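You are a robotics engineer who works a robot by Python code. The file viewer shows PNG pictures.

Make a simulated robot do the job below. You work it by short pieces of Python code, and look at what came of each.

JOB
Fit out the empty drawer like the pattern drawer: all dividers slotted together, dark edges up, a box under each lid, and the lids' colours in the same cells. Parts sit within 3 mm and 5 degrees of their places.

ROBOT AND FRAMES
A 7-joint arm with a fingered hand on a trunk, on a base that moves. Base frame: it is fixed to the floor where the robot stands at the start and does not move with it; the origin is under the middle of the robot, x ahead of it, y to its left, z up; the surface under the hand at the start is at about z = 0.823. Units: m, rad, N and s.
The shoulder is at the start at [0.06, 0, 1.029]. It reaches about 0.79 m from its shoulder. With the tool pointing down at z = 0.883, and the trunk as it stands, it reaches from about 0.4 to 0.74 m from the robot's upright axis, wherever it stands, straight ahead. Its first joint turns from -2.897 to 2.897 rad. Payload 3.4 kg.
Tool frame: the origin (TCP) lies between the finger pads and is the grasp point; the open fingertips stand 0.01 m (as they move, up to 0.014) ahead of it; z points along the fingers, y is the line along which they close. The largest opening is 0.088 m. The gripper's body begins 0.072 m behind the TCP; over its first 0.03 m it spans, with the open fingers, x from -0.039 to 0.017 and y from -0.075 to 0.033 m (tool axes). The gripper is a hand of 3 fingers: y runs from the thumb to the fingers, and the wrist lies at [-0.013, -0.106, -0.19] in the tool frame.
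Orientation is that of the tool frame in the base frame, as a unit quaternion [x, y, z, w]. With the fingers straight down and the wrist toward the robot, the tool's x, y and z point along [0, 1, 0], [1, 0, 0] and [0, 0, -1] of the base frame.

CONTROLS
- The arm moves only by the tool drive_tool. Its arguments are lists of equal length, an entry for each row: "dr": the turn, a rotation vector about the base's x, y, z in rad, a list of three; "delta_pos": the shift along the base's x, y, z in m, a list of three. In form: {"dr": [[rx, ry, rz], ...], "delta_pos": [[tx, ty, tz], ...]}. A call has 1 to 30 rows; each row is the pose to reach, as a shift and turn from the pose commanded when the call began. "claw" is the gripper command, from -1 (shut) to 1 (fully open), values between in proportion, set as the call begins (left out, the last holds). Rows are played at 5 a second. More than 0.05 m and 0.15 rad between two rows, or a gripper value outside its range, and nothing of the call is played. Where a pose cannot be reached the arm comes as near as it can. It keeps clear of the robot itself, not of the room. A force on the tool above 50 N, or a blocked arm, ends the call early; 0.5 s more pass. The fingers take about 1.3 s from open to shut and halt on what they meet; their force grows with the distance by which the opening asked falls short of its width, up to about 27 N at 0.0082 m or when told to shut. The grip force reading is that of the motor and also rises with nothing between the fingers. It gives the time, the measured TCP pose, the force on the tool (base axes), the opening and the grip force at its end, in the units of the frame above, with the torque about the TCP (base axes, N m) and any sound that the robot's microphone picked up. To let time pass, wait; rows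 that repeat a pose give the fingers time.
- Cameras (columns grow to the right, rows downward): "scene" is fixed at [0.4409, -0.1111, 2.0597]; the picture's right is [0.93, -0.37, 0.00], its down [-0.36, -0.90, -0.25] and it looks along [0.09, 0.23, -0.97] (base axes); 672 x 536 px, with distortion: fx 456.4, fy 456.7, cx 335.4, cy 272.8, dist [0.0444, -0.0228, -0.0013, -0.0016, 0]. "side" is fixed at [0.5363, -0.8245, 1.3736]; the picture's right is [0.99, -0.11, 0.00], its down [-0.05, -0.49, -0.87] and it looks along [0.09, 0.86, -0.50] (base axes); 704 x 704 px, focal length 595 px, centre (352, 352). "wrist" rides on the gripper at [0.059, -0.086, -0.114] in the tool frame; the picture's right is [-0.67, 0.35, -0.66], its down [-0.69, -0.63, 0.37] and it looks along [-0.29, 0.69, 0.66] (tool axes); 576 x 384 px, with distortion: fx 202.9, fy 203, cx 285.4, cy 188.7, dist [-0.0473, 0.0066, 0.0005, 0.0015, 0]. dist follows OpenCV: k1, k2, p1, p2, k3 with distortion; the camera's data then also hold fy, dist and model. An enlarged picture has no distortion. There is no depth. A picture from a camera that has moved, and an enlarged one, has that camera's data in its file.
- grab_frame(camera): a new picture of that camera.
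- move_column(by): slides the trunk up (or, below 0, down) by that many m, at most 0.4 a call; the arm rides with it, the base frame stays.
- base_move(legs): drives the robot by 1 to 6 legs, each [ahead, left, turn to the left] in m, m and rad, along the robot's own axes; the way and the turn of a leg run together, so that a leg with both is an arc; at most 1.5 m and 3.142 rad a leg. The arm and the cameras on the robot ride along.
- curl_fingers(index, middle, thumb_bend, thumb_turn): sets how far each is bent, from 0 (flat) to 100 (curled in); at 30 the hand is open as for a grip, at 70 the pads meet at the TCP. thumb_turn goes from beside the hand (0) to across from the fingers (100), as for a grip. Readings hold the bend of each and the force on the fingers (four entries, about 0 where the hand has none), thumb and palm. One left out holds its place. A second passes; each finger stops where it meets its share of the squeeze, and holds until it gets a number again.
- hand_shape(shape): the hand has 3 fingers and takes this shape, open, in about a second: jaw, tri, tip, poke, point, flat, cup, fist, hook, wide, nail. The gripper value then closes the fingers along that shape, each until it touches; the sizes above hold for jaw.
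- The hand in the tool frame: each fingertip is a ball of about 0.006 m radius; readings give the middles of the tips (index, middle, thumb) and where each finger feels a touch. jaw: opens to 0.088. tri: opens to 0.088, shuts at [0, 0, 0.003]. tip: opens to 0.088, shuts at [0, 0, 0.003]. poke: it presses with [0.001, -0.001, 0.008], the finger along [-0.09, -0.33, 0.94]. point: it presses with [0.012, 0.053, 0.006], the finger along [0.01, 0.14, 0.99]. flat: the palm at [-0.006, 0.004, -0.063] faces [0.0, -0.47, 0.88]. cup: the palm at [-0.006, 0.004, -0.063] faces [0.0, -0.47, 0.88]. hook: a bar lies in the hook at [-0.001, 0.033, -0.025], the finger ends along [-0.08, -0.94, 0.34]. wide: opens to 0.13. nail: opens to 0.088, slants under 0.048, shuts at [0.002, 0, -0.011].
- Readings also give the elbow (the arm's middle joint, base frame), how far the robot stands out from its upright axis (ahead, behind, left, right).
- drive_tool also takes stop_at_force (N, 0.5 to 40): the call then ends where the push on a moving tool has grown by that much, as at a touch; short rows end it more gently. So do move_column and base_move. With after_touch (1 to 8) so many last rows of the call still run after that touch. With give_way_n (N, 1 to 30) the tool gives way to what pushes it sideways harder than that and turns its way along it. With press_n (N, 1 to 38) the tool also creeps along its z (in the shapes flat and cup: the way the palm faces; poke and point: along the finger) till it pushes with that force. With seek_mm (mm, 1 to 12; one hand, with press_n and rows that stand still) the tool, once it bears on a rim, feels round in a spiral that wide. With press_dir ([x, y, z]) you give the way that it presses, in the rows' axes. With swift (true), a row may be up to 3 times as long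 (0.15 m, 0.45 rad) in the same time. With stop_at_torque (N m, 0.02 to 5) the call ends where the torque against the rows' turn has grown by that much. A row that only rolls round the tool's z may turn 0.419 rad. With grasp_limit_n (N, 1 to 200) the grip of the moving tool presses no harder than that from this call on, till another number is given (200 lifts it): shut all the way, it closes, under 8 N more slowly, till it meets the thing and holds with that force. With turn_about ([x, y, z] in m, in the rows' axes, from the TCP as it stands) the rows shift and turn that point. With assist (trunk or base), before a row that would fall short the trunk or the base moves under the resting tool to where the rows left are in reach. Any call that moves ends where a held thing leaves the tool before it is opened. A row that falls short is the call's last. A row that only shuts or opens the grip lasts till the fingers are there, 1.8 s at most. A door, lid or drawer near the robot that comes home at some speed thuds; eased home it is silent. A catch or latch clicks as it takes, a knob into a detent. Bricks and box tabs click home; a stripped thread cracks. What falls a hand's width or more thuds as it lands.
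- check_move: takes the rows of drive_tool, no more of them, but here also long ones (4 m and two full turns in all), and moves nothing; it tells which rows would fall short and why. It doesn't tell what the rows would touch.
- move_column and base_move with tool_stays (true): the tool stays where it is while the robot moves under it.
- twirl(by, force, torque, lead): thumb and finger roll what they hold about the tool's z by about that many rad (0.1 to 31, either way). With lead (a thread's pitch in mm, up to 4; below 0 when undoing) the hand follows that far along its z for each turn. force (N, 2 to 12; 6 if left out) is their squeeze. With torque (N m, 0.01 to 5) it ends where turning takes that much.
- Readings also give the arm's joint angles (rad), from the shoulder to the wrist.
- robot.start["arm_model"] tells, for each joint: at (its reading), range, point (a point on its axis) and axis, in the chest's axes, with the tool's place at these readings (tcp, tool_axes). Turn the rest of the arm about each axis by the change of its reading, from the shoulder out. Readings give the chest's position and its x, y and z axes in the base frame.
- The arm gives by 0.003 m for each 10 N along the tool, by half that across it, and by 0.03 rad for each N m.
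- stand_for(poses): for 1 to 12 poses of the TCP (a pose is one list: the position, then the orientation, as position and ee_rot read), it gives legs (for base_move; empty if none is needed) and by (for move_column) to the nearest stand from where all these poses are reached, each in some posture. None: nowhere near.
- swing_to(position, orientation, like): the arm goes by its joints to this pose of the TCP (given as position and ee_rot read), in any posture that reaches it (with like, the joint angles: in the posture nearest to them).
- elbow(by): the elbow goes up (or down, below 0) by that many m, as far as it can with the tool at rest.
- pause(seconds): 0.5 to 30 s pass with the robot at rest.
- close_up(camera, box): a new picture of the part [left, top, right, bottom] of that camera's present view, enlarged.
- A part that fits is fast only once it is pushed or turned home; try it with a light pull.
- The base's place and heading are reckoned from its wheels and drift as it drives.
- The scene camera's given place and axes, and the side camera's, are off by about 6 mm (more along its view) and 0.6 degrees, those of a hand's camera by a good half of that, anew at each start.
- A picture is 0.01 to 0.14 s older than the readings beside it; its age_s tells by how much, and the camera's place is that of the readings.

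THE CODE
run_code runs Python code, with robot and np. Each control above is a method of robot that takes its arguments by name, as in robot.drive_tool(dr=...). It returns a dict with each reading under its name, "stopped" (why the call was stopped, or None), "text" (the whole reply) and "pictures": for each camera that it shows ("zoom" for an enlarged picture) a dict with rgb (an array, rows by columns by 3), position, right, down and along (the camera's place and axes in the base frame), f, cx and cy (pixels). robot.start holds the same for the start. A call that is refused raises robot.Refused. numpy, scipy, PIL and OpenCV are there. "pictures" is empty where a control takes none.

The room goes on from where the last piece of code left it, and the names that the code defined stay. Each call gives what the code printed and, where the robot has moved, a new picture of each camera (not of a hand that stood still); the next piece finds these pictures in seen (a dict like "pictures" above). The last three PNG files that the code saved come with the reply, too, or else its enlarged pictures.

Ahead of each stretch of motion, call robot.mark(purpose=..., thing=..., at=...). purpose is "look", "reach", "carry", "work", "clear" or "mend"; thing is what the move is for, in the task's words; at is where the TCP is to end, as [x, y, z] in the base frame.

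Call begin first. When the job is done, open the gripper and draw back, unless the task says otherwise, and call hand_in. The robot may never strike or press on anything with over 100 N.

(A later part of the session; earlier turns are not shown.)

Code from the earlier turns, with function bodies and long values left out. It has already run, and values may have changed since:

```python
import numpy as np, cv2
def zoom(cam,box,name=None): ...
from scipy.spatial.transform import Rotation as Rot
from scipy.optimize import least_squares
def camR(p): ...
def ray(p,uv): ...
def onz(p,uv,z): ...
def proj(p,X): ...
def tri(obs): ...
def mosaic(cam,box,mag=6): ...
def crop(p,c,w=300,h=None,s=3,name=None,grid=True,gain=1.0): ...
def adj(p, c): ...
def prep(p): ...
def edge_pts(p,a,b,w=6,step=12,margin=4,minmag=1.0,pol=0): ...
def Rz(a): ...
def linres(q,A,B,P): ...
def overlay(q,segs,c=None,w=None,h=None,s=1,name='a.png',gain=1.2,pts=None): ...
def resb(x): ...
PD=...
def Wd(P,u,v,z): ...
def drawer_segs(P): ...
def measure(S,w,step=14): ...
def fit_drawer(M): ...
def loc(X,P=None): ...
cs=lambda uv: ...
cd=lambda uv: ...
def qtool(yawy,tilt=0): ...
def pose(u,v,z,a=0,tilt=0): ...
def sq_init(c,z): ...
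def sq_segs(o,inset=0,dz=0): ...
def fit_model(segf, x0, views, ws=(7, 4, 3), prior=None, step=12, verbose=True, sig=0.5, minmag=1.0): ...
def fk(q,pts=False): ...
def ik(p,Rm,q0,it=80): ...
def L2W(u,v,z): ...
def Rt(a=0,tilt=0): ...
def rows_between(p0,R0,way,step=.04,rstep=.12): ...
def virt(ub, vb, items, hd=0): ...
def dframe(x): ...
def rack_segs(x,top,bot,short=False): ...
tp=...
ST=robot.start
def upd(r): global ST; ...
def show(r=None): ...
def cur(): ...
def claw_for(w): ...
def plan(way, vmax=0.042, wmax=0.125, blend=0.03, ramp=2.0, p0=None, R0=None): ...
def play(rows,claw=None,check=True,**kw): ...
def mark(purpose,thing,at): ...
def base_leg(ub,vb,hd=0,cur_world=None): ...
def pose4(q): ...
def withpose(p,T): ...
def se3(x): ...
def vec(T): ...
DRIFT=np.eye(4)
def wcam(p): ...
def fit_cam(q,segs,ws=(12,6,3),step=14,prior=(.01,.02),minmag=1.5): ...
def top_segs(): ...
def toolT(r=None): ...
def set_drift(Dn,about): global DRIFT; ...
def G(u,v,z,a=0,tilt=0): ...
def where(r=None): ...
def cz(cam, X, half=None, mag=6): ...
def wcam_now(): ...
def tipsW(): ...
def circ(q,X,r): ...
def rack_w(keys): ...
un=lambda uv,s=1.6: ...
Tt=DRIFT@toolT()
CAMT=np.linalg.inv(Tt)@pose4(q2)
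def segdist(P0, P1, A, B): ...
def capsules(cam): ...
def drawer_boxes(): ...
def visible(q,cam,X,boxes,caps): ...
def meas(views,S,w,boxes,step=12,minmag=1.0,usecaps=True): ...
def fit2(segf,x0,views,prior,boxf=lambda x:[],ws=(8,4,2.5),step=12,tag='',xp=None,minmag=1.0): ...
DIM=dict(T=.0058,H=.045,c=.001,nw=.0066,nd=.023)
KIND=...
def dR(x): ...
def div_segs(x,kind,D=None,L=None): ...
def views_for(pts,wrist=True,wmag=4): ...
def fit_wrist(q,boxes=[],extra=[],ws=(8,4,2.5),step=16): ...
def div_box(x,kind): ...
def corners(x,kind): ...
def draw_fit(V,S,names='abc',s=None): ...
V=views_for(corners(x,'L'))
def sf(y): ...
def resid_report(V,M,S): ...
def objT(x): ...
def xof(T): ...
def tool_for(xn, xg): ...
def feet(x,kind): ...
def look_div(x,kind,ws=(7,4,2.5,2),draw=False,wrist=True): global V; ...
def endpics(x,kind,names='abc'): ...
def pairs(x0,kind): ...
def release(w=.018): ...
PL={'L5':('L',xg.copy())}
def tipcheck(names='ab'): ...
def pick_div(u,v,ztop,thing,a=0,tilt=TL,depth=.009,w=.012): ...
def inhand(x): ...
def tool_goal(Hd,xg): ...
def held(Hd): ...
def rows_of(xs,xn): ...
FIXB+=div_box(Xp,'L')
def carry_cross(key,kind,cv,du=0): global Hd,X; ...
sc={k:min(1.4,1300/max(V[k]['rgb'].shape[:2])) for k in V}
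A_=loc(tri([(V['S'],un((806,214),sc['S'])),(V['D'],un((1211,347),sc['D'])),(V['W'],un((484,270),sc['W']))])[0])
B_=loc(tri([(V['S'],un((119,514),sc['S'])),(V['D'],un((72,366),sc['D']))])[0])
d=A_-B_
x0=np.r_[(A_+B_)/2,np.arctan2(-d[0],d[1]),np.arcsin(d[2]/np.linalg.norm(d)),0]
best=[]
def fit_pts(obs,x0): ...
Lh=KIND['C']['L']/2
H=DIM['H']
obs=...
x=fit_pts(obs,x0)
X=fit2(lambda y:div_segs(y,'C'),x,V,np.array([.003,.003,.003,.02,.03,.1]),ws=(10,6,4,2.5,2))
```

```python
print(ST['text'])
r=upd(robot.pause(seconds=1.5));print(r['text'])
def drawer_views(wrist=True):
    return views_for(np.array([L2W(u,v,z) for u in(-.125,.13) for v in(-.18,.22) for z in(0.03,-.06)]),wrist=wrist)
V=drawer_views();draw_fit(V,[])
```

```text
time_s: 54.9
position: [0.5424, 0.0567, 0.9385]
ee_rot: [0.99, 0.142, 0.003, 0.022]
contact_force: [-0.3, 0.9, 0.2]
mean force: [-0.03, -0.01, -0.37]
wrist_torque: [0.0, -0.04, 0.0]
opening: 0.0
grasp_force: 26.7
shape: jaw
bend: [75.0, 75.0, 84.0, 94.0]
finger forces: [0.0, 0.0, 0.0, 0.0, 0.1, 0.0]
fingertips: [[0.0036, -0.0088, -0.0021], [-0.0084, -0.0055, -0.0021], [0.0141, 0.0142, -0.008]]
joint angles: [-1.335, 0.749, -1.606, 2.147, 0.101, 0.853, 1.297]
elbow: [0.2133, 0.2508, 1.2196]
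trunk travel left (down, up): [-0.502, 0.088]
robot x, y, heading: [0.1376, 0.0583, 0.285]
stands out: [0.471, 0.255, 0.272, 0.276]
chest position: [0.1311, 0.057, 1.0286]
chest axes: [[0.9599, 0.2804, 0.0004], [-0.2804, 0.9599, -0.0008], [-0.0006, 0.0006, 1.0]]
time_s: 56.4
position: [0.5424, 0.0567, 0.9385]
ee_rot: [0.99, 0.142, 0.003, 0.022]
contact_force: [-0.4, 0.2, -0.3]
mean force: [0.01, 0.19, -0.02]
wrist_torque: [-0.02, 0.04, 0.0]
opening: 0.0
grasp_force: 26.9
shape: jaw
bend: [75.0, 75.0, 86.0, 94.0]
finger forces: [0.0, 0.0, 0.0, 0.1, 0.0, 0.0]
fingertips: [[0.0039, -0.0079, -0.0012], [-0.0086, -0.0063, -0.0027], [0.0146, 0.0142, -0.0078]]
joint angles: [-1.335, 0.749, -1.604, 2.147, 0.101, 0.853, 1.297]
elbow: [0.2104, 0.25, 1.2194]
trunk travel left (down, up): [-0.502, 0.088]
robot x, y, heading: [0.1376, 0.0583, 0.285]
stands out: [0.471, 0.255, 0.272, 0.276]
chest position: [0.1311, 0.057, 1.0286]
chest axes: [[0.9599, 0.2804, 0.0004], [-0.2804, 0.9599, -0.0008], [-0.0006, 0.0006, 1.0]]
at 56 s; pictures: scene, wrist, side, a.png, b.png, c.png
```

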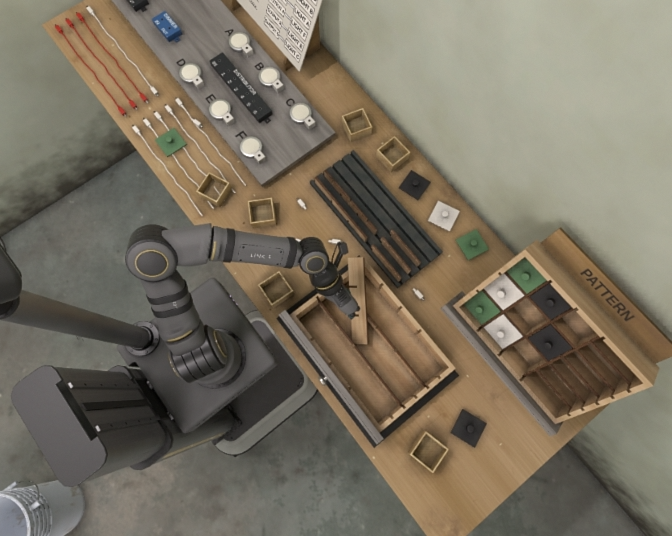

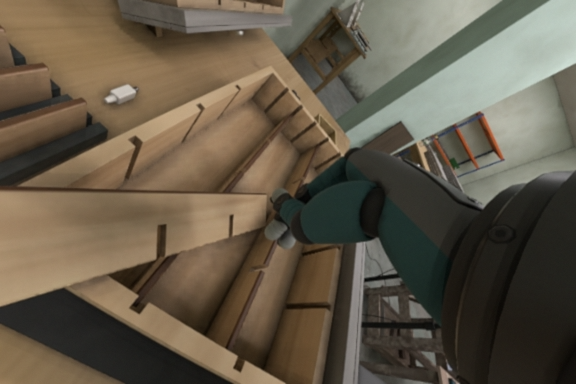

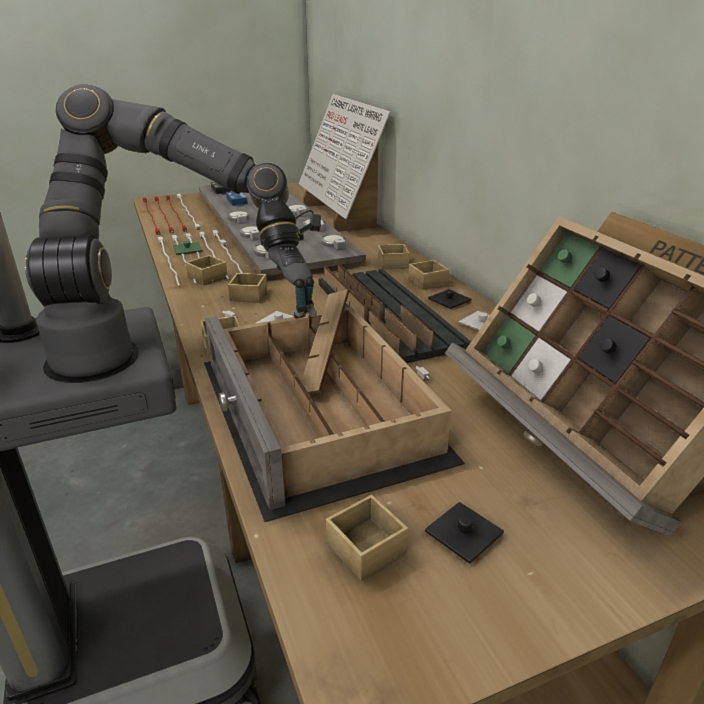

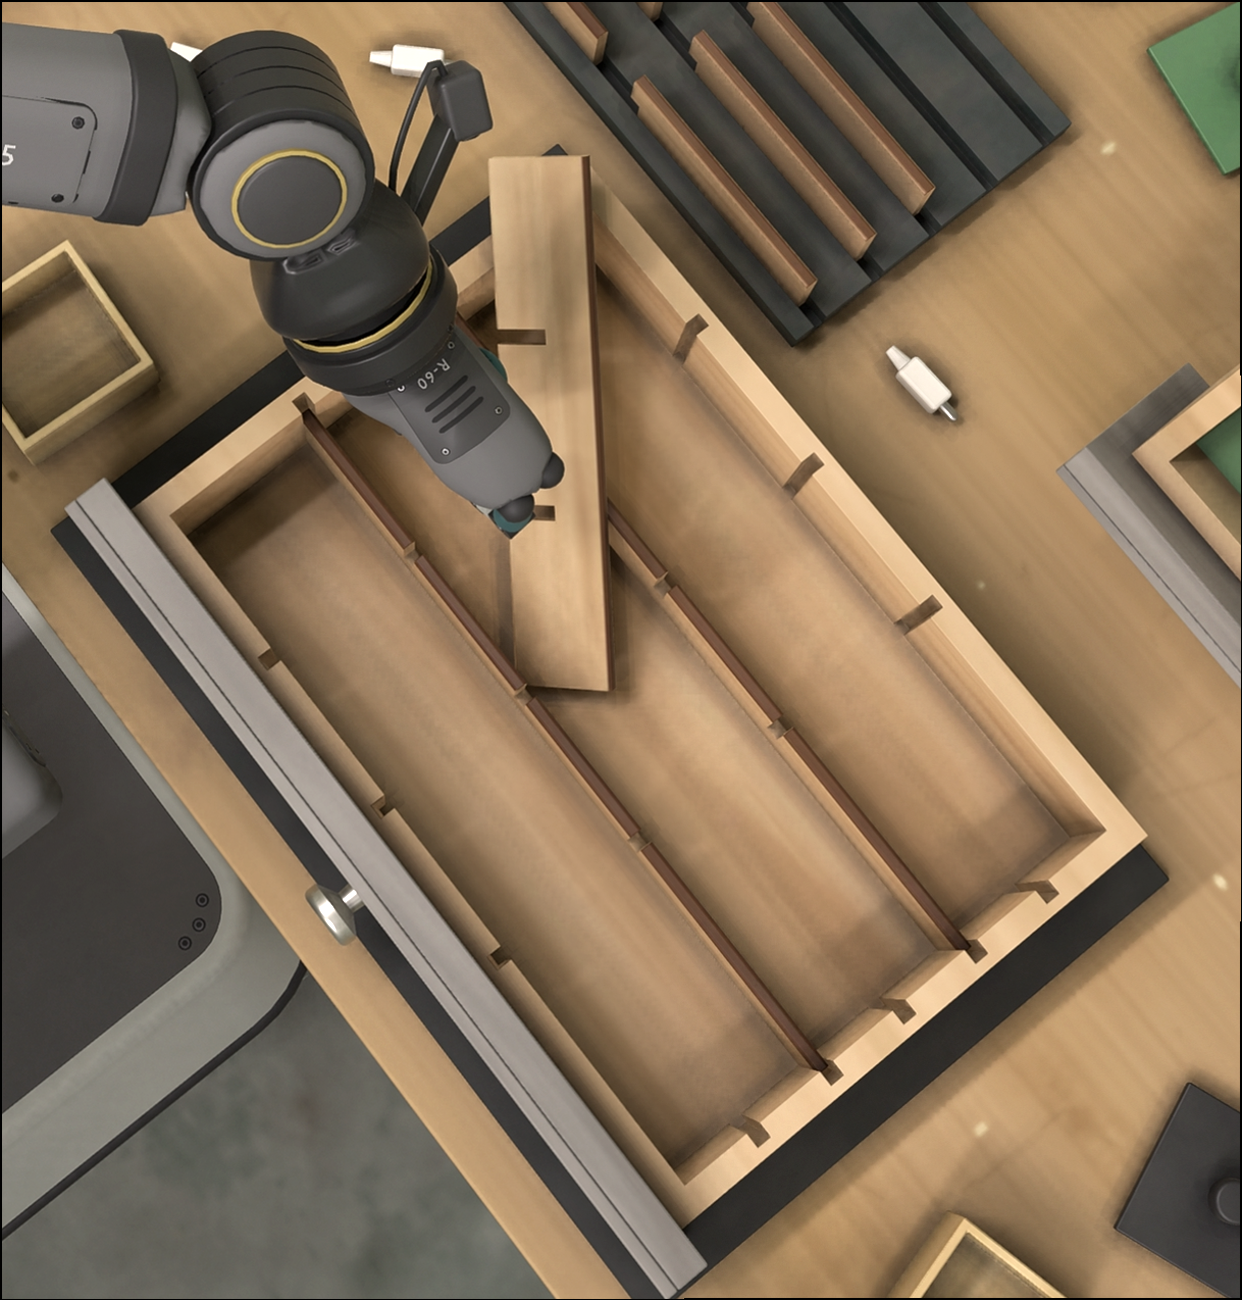

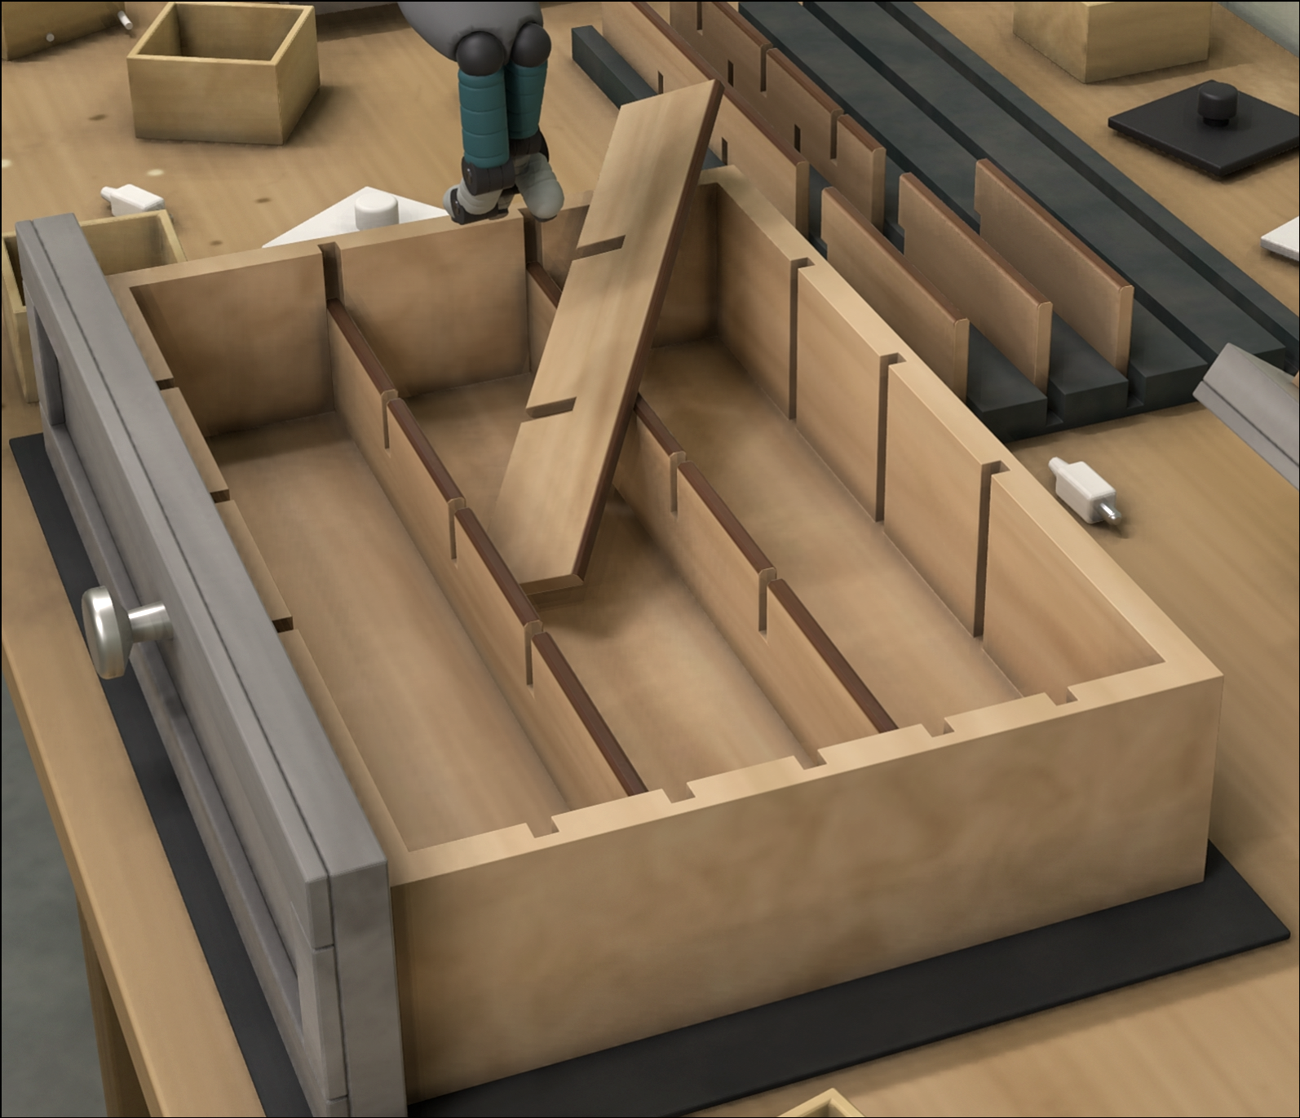

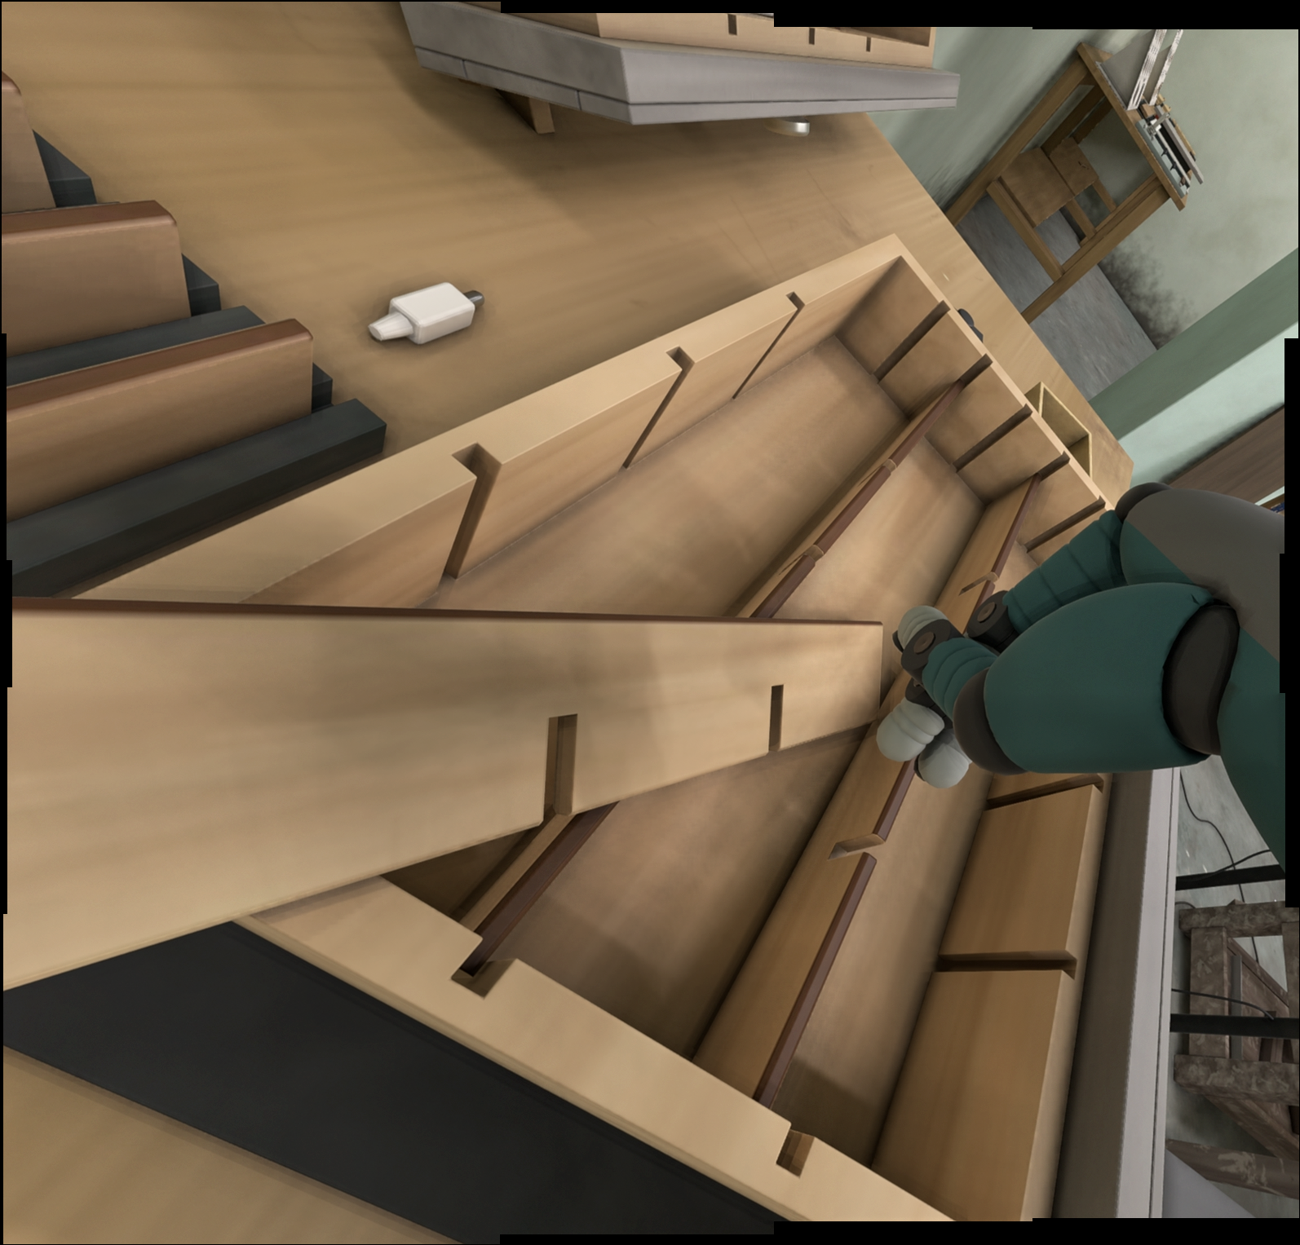

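```python
sc={k:min(1.4,1300/max(V[k]['rgb'].shape[:2])) for k in V}
V['W']=fit_wrist(V['W'])
P1=tri([(V['S'],un((489,157),sc['S'])),(V['D'],un((622,106),sc['D']))]);P2=tri([(V['S'],un((583,156),sc['S'])),(V['D'],un((712,81),sc['D']))]);P3=tri([(V['S'],un((605,689),sc['S'])),(V['D'],un((576,573),sc['D']))])
for P in(P1,P2,P3): print(loc(P[0]),P[1])
s_=P2[0]-P3[0];print(np.linalg.norm(s_));s_/=np.linalg.norm(s_);h_=P2[0]-P1[0];h_-=s_*(h_@s_);h_/=np.linalg.norm(h_);t_=np.cross(s_,h_)
print('t',Rz(-PD['yaw'])@t_)
T0=np.eye(4);T0[:3,:3]=np.stack([t_,s_,h_],1);T0[:3,3]=(P2[0]+P3[0])/2+h_*.001-np.sign(t_[2])*t_*.003
def fitT(T0,kind,views,ws=(8,4,2.5,2)):
    y=fit2(lambda y:div_segs(xof(T0@se3(y)),kind),np.zeros(6),views,np.array([.003]*3+[.05]*3),ws=ws);return T0@se3(y)
def xof(T):
    R=Rz(-PD['yaw'])@T[:3,:3]
    import warnings
    with warnings.catch_warnings():
        warnings.simplefilter('ignore');a=Rot.from_matrix(R).as_euler('ZXY')
    return np.r_[loc(T[:3,3]),a]
TF=fitT(T0,'C',V);XF=xof(TF);print(XF,'\n',Rz(-PD['yaw'])@TF[:3,:3])
F=dframe(XF)
for s in(-.1147,-.038,-.02,-.01,0,.01,.02,.038,.1147): print(s,loc(F(0,s,0)),loc(F(0,s,-.044)))
overlay(V['D'],[s[:2] for s in div_segs(XF,'C')],s=.8,name='a.png')
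FB=FIXB;FIXB=div_box(XF,'C')
for k in('L5','L4'):
    x=fit2(lambda y:div_segs(y,'L'),PL[k][1],V,np.array([.003,.003,.003,.02,.03,.05]),ws=(4,2.5,2));print(k,np.round(x*1000,2),np.round(PL[k][1]*1000,2))
FIXB=FB
```

```text
wrist n 402 med 0.26 inl 0.96 corr [-0.7246 -1.1488 -1.5607 -1.7274 -1.3145 -2.2506]
[0.0865 0.2037 0.0209] [0.1, 0.1]
[0.1133 0.1765 0.0378] [0.77, 0.77]
[-0.0072  0.002  -0.0445] [1.34, 1.34]
0.22748952896301758
t [ 0.5465  0.0174 -0.8373]
   {'S': (103, 0.47, 0.87), 'D': (143, 0.54, 0.85), 'W': (206, 0.56, 0.81)}
[ 0.0553  0.0882 -0.005  -0.6018  0.3636  1.134 ] 
 [[ 0.5312  0.5291  0.6617]
 [ 0.0262  0.7704 -0.637 ]
 [-0.8469  0.3557  0.3954]]
-0.1147 [-0.0054 -0.0001 -0.0457] [-0.0345  0.0279 -0.0631]
-0.038 [ 0.0352  0.059  -0.0185] [ 0.0061  0.087  -0.0359]
-0.02 [ 0.0447  0.0728 -0.0121] [ 0.0156  0.1009 -0.0295]
-0.01 [ 0.05    0.0805 -0.0085] [ 0.0209  0.1086 -0.0259]
0 [ 0.0553  0.0882 -0.005 ] [ 0.0262  0.1163 -0.0223]
0.01 [ 0.0606  0.0959 -0.0014] [ 0.0315  0.124  -0.0188]
0.02 [0.0659 0.1036 0.0022] [ 0.0367  0.1317 -0.0152]
0.038 [0.0754 0.1175 0.0086] [ 0.0463  0.1455 -0.0088]
0.1147 [0.116  0.1766 0.0358] [0.0869 0.2046 0.0184]
   {'S': (106, 0.15, 0.99), 'D': (132, 0.18, 0.98), 'W': (88, 0.12, 1.0)}
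L5 [ 38.27   0.01 -21.13   0.23   0.36   1.91] [ 38.17   0.01 -21.03  -0.58  -0.86   1.19]
   {'S': (127, 0.11, 0.99), 'D': (175, 0.14, 0.92), 'W': (122, 0.26, 0.98)}
L4 [-38.13   0.52 -21.26   0.58   0.74  -0.55] [-37.77   0.57 -21.24  -0.45  -0.85   0.34]
at 56 s; pictures: a.png
```

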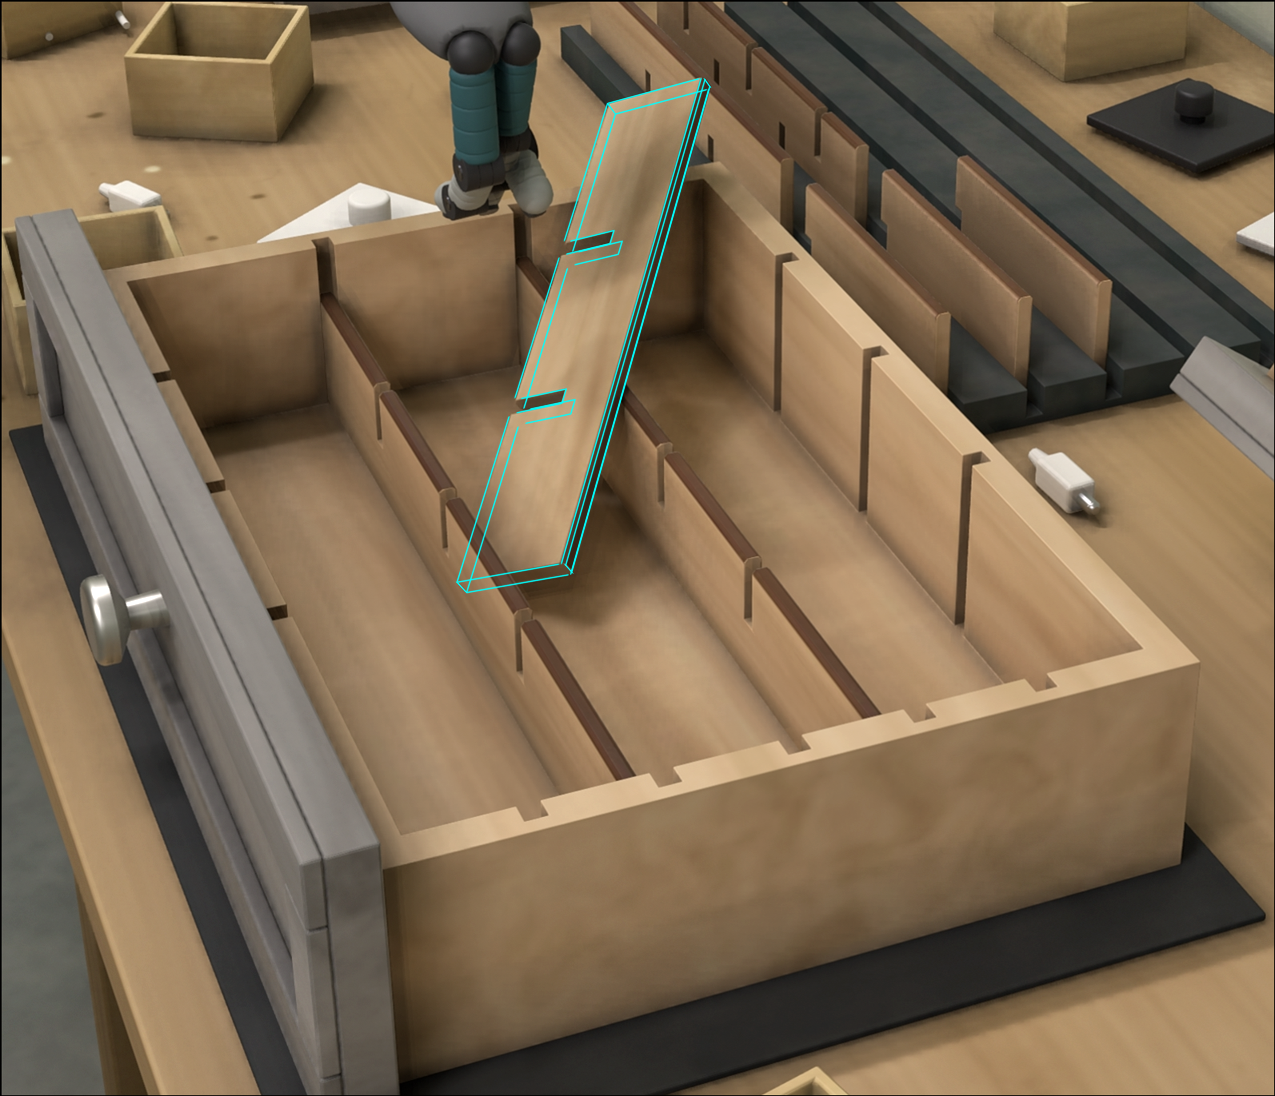

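```python
def fromT(T):  # world 4x4 -> reported (p,R)
    T=np.linalg.inv(DRIFT)@T;return T[:3,3],Rot.from_matrix(T[:3,:3])
def gripB(TF,back):
    T=np.eye(4);t,s,h=TF[:3,:3].T;T[:3,:3]=np.stack([s,h,t],1);T[:3,3]=TF[:3,3]-.022*h-back*t;return T
def virt2(du,dv,way,hd=0):
    # same poses, as if the base stood (du,dv) further
    d=Rz(PD['yaw'])@[du,dv,0];p0,R0=cur()
    dp,dr=rows_between(p0,R0,[(p-d,R) for p,R in way],step=.25,rstep=.5);return robot.check_move(dr=dr,delta_pos=dp)['text'].split('fingertips at')[0]
h=np.pi/2
way=[fromT(gripB(TF,.04)),fromT(gripB(TF,.004)),fromT(gripB(TF,.07)),G(0,0,.07,h),G(0,0,.007,h),G(0,0,.07,h),G(0,.08,.03,h,-1.5),G(0,.012,.004,h,-1.52),G(0,.012,.05,h,-1.52),G(0,.096,.06,h,.05),G(0,.096,-.03,h,.05)]
for du in(0,-.04,-.06,-.08): print(du,virt2(du,0,way))
```

```text
0 would fall short: row 2, 3, 4, 5, 6, 7, 8, 9 (row 2: joint 4 at its end (1 is at the shoulder); short by 0.003 m and 0.105 rad; another posture of the arm reaches the last pose; with assist the robot looks for a place from which the rows are in reach)

-0.04 would fall short: row 3, 5, 6 (row 3: joint 4 at its end (1 is at the shoulder); short by 0.012 m and 0.227 rad; another posture of the arm reaches the last pose; with assist the robot looks for a place from which the rows are in reach)

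-0.06 would fall short: row 5 (row 5: joint 4 at its end (1 is at the shoulder); short by 0.01 m and 0.0 rad; another posture of the arm reaches the last pose; with assist the robot looks for a place from which the rows are in reach)

-0.08 every row is in reach
at 56 s; pictures: scene, wrist, side
```

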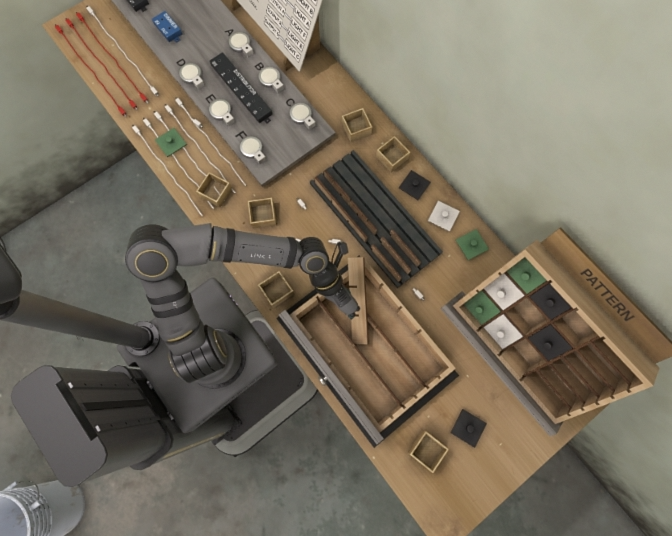

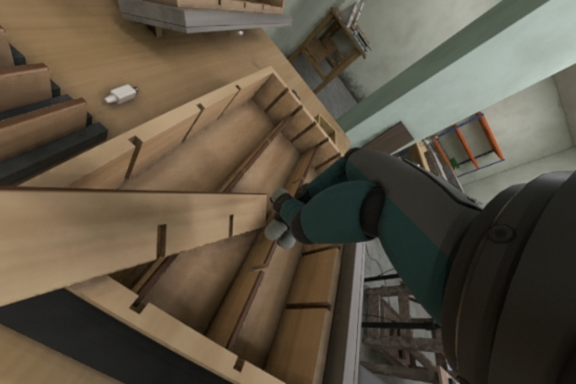

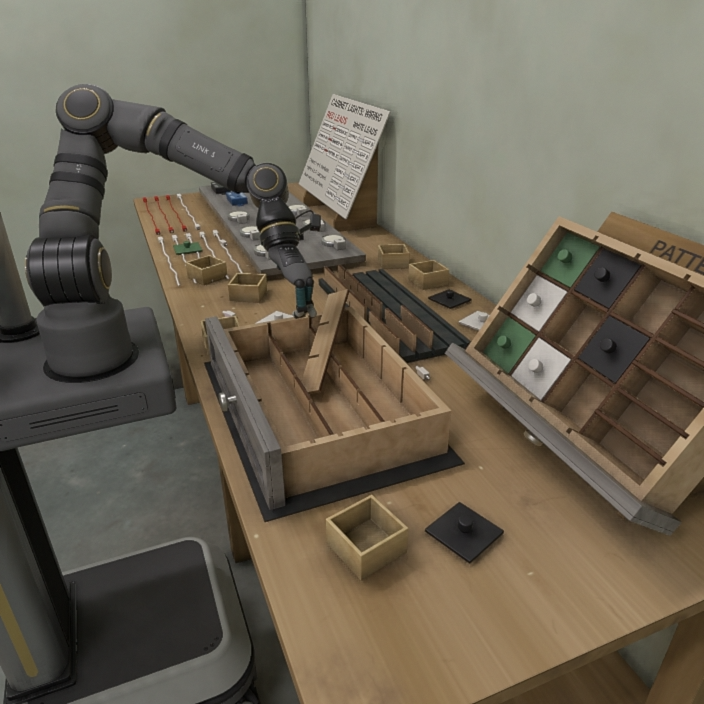

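```python
mark('mend','cross divider',fromT(gripB(TF,.004))[0])
r=upd(robot.base_move(legs=[[-.075,0,0]]));show();print(r['robot x, y, heading'],where())
r=play(plan([fromT(gripB(TF,.055)),fromT(gripB(TF,.026))],blend=.02,vmax=.03),claw=claw_for(.058));print(r['text']);print(where())
def redrift(V,Wraw=None):
    # take the drift from the fitted wrist camera
    global DRIFT
    Tt=pose4(V['W'])@np.linalg.inv(CAMT);Dn=Tt@np.linalg.inv(toolT());old=(DRIFT@toolT())[:3,3]
    print('  true TCP',loc(Tt[:3,3]),'shift mm',Rz(-PD['yaw'])@(Tt[:3,3]-old)*1000,'rot',vec(Dn)[3:]*1000);return Tt,Dn
V=drawer_views();V['W']=fit_wrist(V['W'],div_box(XF,'C'),ws=(14,8,4,2.5));Tt,Dn=redrift(V)
TF=fitT(TF,'C',V);print(xof(TF),XF)
print('divider in tool',(np.linalg.inv(Tt)@TF@np.array([[0,0,0,1],[0,0,-.044,1]]).T).T[:,:3],Rot.from_matrix(Tt[:3,:3].T@gripB(TF,0)[:3,:3]).as_rotvec())
tp=(Tt@np.c_[np.array(ST['fingertips']),np.ones(3)].T).T[:,:3]
for k,n in zip('DW','ab'):
    q=V[k];overlay(q,[s for X_ in tp for s in circ(q,X_,.006)]+[s[:2] for s in div_segs(xof(TF),'C') if s[2](q['position'])],proj(q,Tt[:3,3])[0],800,800,1.3,n+'.png')
```

```text
t 58.1 stop stopped in leg 1: the held thing left the tool; the commanded pose is now the measured one pos [0.5424, 0.0567, 0.9385] F [0.0, 0.3, 0.6] T [0.01, -0.01, -0.01] open 0.0 grip 27.2
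[0.1376, 0.0583, 0.285] (array([0.0004, 0.0964, 0.0417]), array([-0.0351, -0.0346, -1.5687]))
Traceback (most recent call last):
  File "code48", line 4, in <module>
    r=play(plan([fromT(gripB(TF,.055)),fromT(gripB(TF,.026))],blend=.02,vmax=.03),claw=claw_for(.058));print(r['text']);print(where())
  File "code16", line 30, in play
    if not t.startswith('every row'): raise RuntimeError(t)
                                      ^^^^^^^^^^^^^^^^^^^^^
RuntimeError: would fall short: row 7, 8, 9, 10, 11 (row 7: joint 4 at its end (1 is at the shoulder); short by 0.002 m and 0.157 rad; the last pose is in reach with the trunk moved by -0.15 m; with assist the robot looks for a place from which the rows are in reach)
fingertips at the last pose, as now bent (base frame): [[0.561, 0.076, 0.903], [0.558, 0.064, 0.902], [0.578, 0.075, 0.922]]
at 58 s; pictures: scene, wrist, side
```

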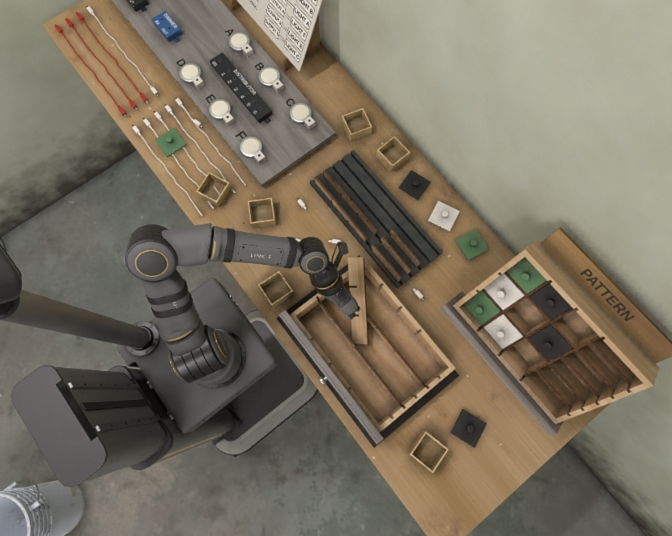

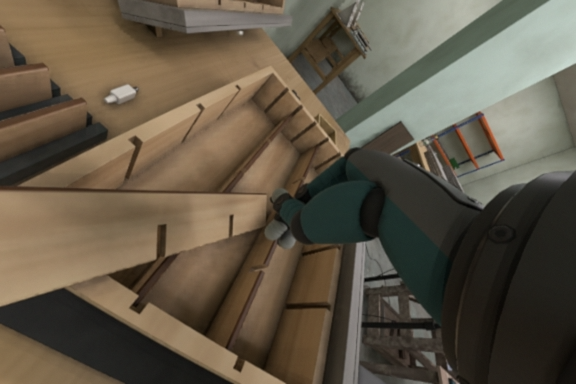

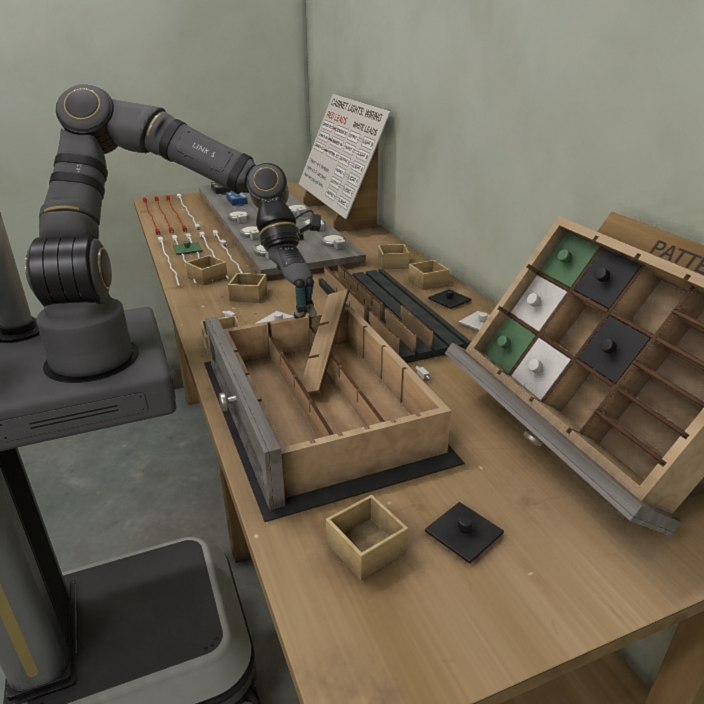

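```python
r=upd(robot.base_move(legs=[[-.075,0,0]]));show();print(r['robot x, y, heading'],where())
assert r['stopped'] is None
r=play(plan([fromT(gripB(TF,.055)),fromT(gripB(TF,.026))],blend=.02,vmax=.03),claw=claw_for(.058));print(r['text']);print(where())
def redrift(V):
    Tt=pose4(V['W'])@np.linalg.inv(CAMT);Dn=Tt@np.linalg.inv(toolT());old=(DRIFT@toolT())[:3,3]
    print('  true TCP',loc(Tt[:3,3]),'shift mm',Rz(-PD['yaw'])@(Tt[:3,3]-old)*1000,'rot',vec(Dn)[3:]*1000);return Tt,Dn
V=drawer_views();V['W']=fit_wrist(V['W'],div_box(XF,'C'),ws=(14,8,4,2.5));Tt,Dn=redrift(V)
TF=fitT(TF,'C',V);print(xof(TF),XF)
print('divider in tool',(np.linalg.inv(Tt)@TF@np.array([[0,0,0,1],[0,0,-.044,1]]).T).T[:,:3],Rot.from_matrix(Tt[:3,:3].T@gripB(TF,0)[:3,:3]).as_rotvec())
tp=(Tt@np.c_[np.array(ST['fingertips']),np.ones(3)].T).T[:,:3]
for k,n in zip('DW','ab'):
    q=V[k];overlay(q,[s for X_ in tp for s in circ(q,X_,.006)]+[s[:2] for s in div_segs(xof(TF),'C') if s[2](q['position'])],proj(q,Tt[:3,3])[0],800,800,1.3,n+'.png')
```

```text
t 59.4 stop None pos [0.4716, 0.0356, 0.9395] F [0.0, 0.3, 0.3] T [0.01, -0.02, 0.02] open 0.0 grip 27.0
[0.0585, 0.0343, 0.282] (array([-0.0735,  0.0959,  0.0427]), array([-0.0351, -0.0346, -1.5687]))
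time_s: 62.0
position: [0.5668, 0.0694, 0.9037]
ee_rot: [0.803, 0.528, 0.267, 0.07]
contact_force: [-0.1, 0.0, 0.5]
wrist_torque: [-0.01, -0.03, -0.01]
opening: 0.0596
grasp_force: 0.1
shape: jaw
bend: [43.0, 44.0, 43.0, 99.0]
finger forces: [0.0, 0.0, 0.0, 0.1, 0.0, 0.0]
fingertips: [[0.0049, 0.0343, 0.0043], [-0.0092, 0.035, 0.0027], [0.0002, -0.0359, 0.0029]]
joint angles: [-0.979, 0.572, -1.229, 2.445, -0.089, -0.586, 1.058]
elbow: [0.1985, 0.1893, 1.2428]
joints allow a turn about the tool's z of: [3.665, -5.76]
trunk travel left (down, up): [-0.501, 0.089]
robot x, y, heading: [0.0585, 0.0343, 0.28]
stands out: [0.532, 0.262, 0.273, 0.277]
chest position: [0.0612, 0.0354, 1.0282]
chest axes: [[0.9601, 0.2798, 0.0004], [-0.2798, 0.9601, -0.0006], [-0.0005, 0.0005, 1.0]]
(array([0.0274, 0.1018, 0.0069]), array([ 0.2155, -0.5281, -0.6722]))
  wrist n 80 med 0.15 inl 1.0 corr [ 0.6319  0.5296 -0.5588 -0.7841 -0.6783 -1.7136]
  true TCP [0.0268 0.102  0.0071] shift mm [-0.5622  0.2618  0.234 ] rot [-2.7951 -0.8734  2.6177]
   {'S': (101, 0.6, 0.78), 'D': (121, 0.34, 0.93), 'W': (59, 0.7, 0.63)}
[ 0.0553  0.0882 -0.0049 -0.6016  0.3583  1.1139] [ 0.0553  0.0882 -0.005  -0.6018  0.3636  1.134 ]
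divider in tool [[ 0.0003  0.0228  0.025 ]
 [ 0.0001 -0.0212  0.0257]] [-0.0174  0.0004 -0.0059]
at 62 s; pictures: scene, wrist, side, a.png, b.png
```

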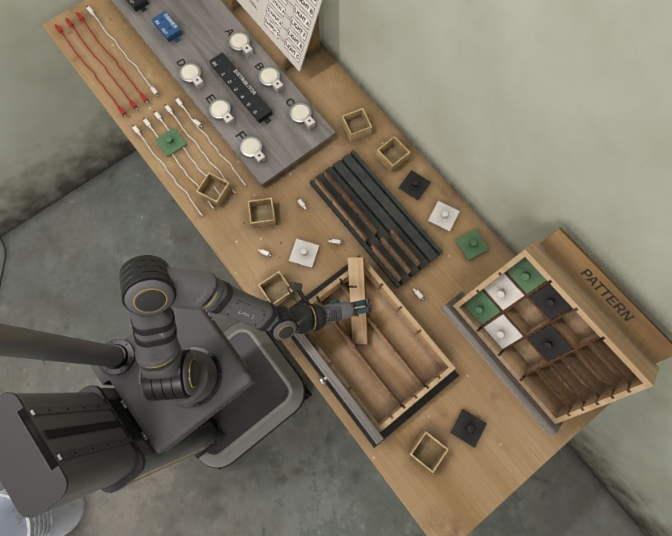

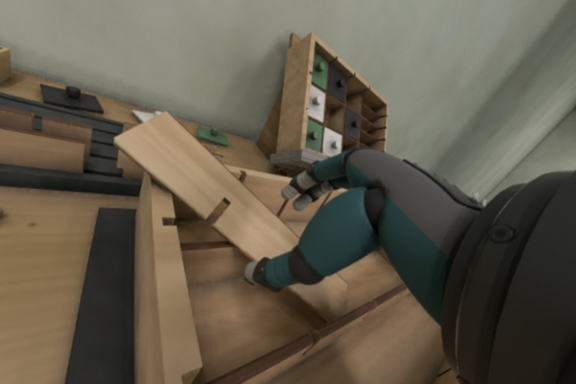

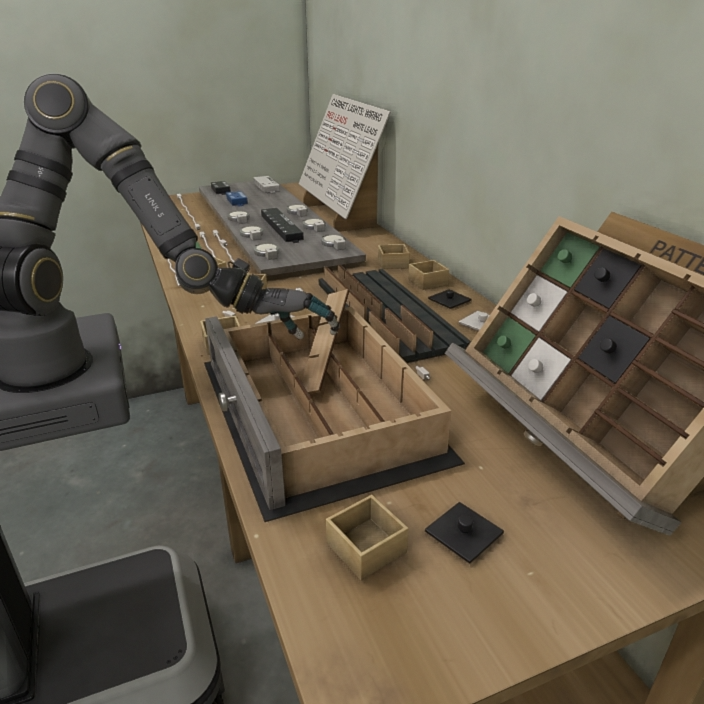

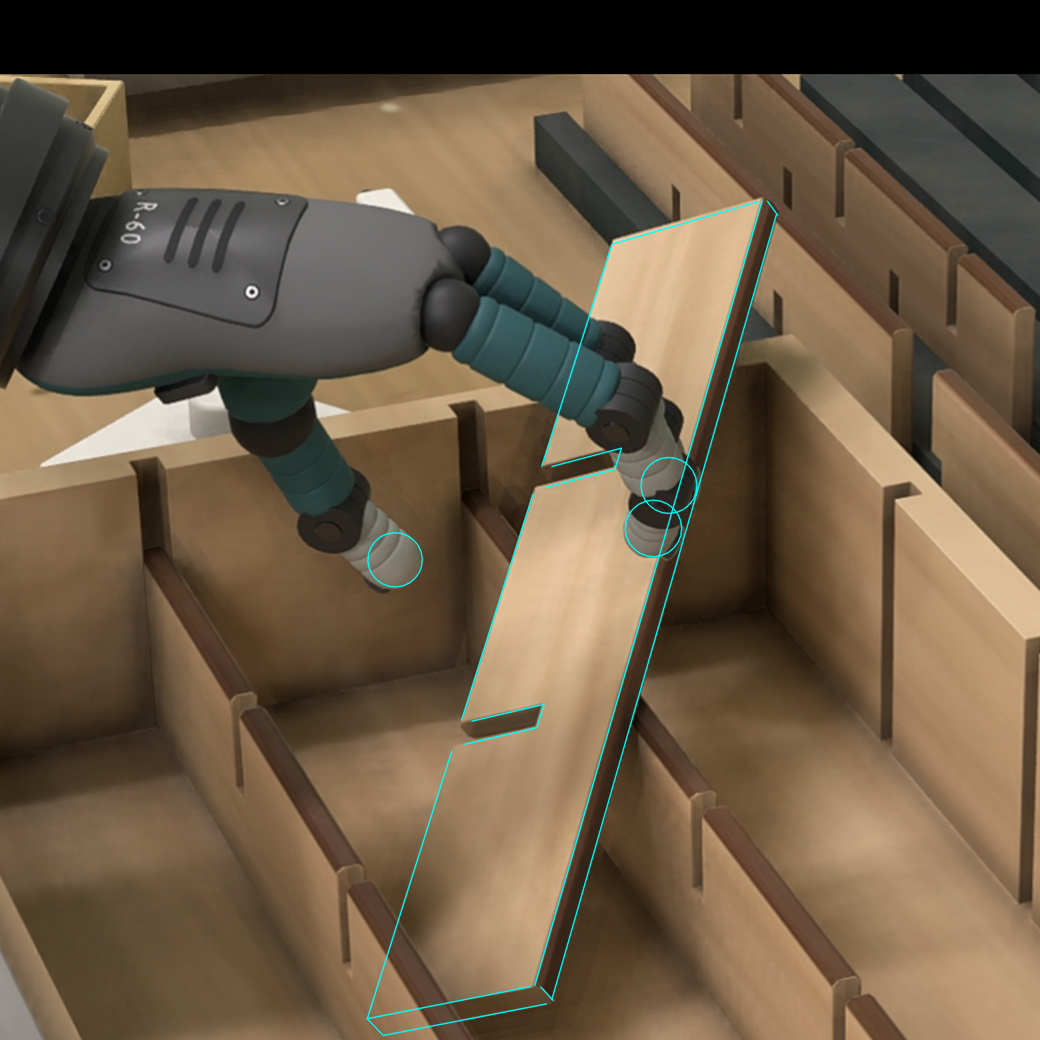

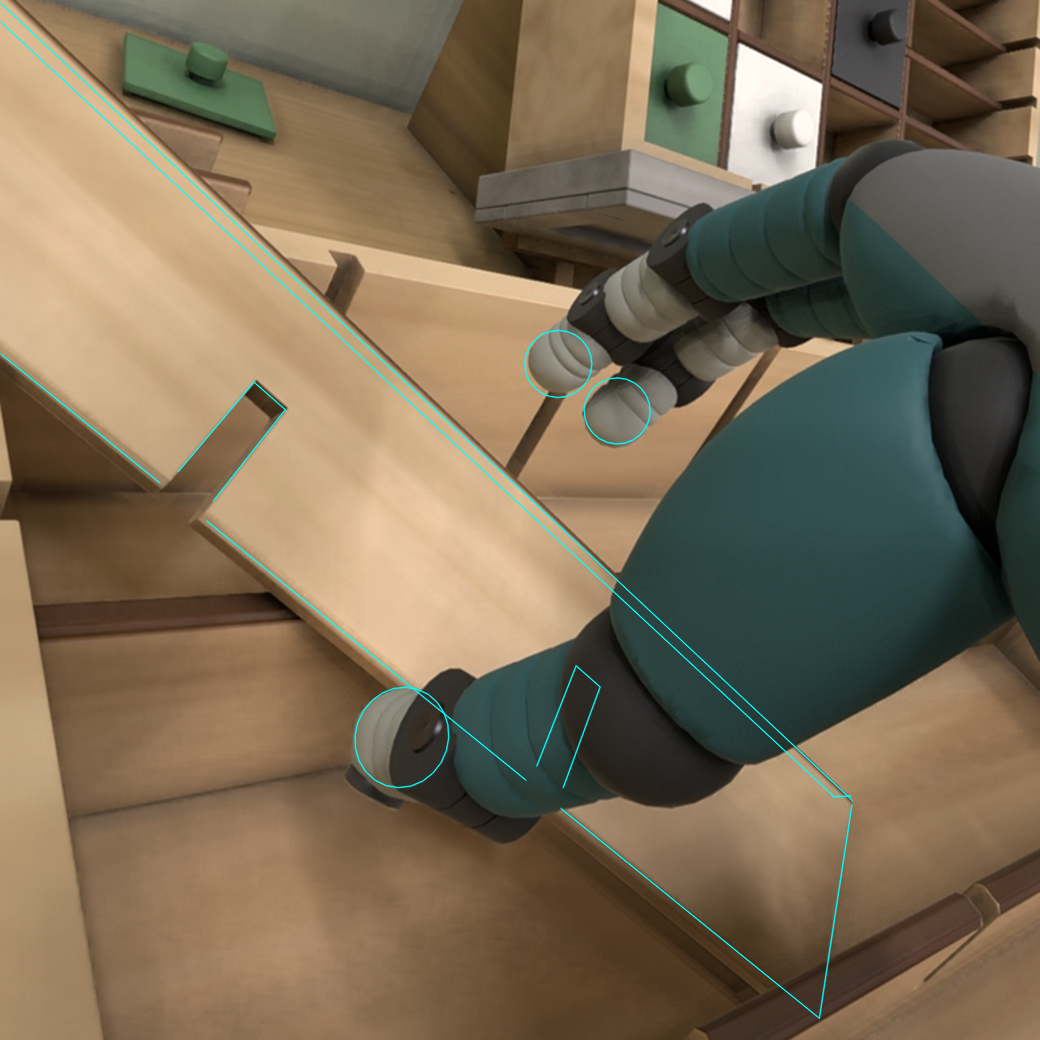

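```python
def rel_tool(d,rv=(0,0,0)):
    p,R=cur();return p+R.apply(d),R*Rot.from_rotvec(rv)
r=play(plan([rel_tool([0,.0017,.022],[-.008,0,-.004])],vmax=.008),stop_at_force=3);show()
r=play(np.zeros((1,6)),claw=-1,grasp_limit_n=8,check=False);print(r['text'])
V=views_for(corners(xof(TF),'C'));V['W']=fit_wrist(V['W'],div_box(XF,'C'),ws=(8,4,2.5));Tt,Dn=redrift(V)
TF=fitT(TF,'C',V);print(xof(TF),XF)
print('divider in tool',(np.linalg.inv(Tt)@TF@np.array([[0,0,0,1],[0,0,-.044,1]]).T).T[:,:3],Rot.from_matrix(Tt[:3,:3].T@gripB(TF,0)[:3,:3]).as_rotvec())
for k,n in zip('DW','ab'):
    q=V[k];overlay(q,[],proj(q,Tt[:3,3])[0],600,600,1.5,n+'.png')
```

```text
t 63.6 stop None pos [0.579, 0.0725, 0.8865] F [0.2, 0.3, 0.3] T [-0.01, 0.01, 0.01] open 0.0596 grip 0.1
time_s: 65.1
position: [0.579, 0.0726, 0.8864]
ee_rot: [0.801, 0.529, 0.27, 0.074]
contact_force: [-0.3, 0.2, 0.3]
mean force: [0.15, -0.15, 0.03]
wrist_torque: [-0.03, 0.01, 0.03]
opening: 0.0419
grasp_force: 7.9
shape: jaw
bend: [52.0, 51.0, 50.0, 100.0]
finger forces: [1.5, 0.3, 0.0, 0.1, 1.9, 0.1]
fingertips: [[0.0054, 0.0253, 0.0034], [-0.0089, 0.0267, 0.0028], [-0.0007, -0.0287, 0.0031]]
touch: [[0.0051, 0.0209, 0.0036], -, [0.0005, -0.024, 0.0028]]
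joint angles: [-0.883, 0.672, -1.121, 2.389, -0.049, -0.63, 1.098]
elbow: [0.2172, 0.1975, 1.2229]
joints allow a turn about the tool's z of: [3.491, -5.585]
trunk travel left (down, up): [-0.501, 0.089]
robot x, y, heading: [0.0585, 0.0343, 0.282]
stands out: [0.538, 0.262, 0.273, 0.277]
chest position: [0.0612, 0.0355, 1.0282]
chest axes: [[0.96, 0.2798, 0.0003], [-0.2798, 0.96, -0.0006], [-0.0005, 0.0005, 1.0]]
  wrist n 79 med 0.15 inl 0.92 corr [-0.0434  0.3992  0.9544  1.5193 -0.1011 -1.728 ]
  true TCP [ 0.0398  0.1011 -0.0102] shift mm [-0.2096 -0.2862  0.2287] rot [1.0993 1.1544 0.7763]
   {'S': (87, 0.52, 0.83), 'D': (112, 0.42, 0.92), 'W': (66, 0.51, 0.76)}
[ 0.055   0.0895 -0.0054 -0.5943  0.3648  1.1278] [ 0.0553  0.0882 -0.005  -0.6018  0.3636  1.134 ]
divider in tool [[ 0.0008  0.0194  0.0039]
 [ 0.0005 -0.0246  0.0036]] [ 0.0061  0.0059 -0.0077]
at 65 s; pictures: scene, wrist, side, a.png, b.png
```

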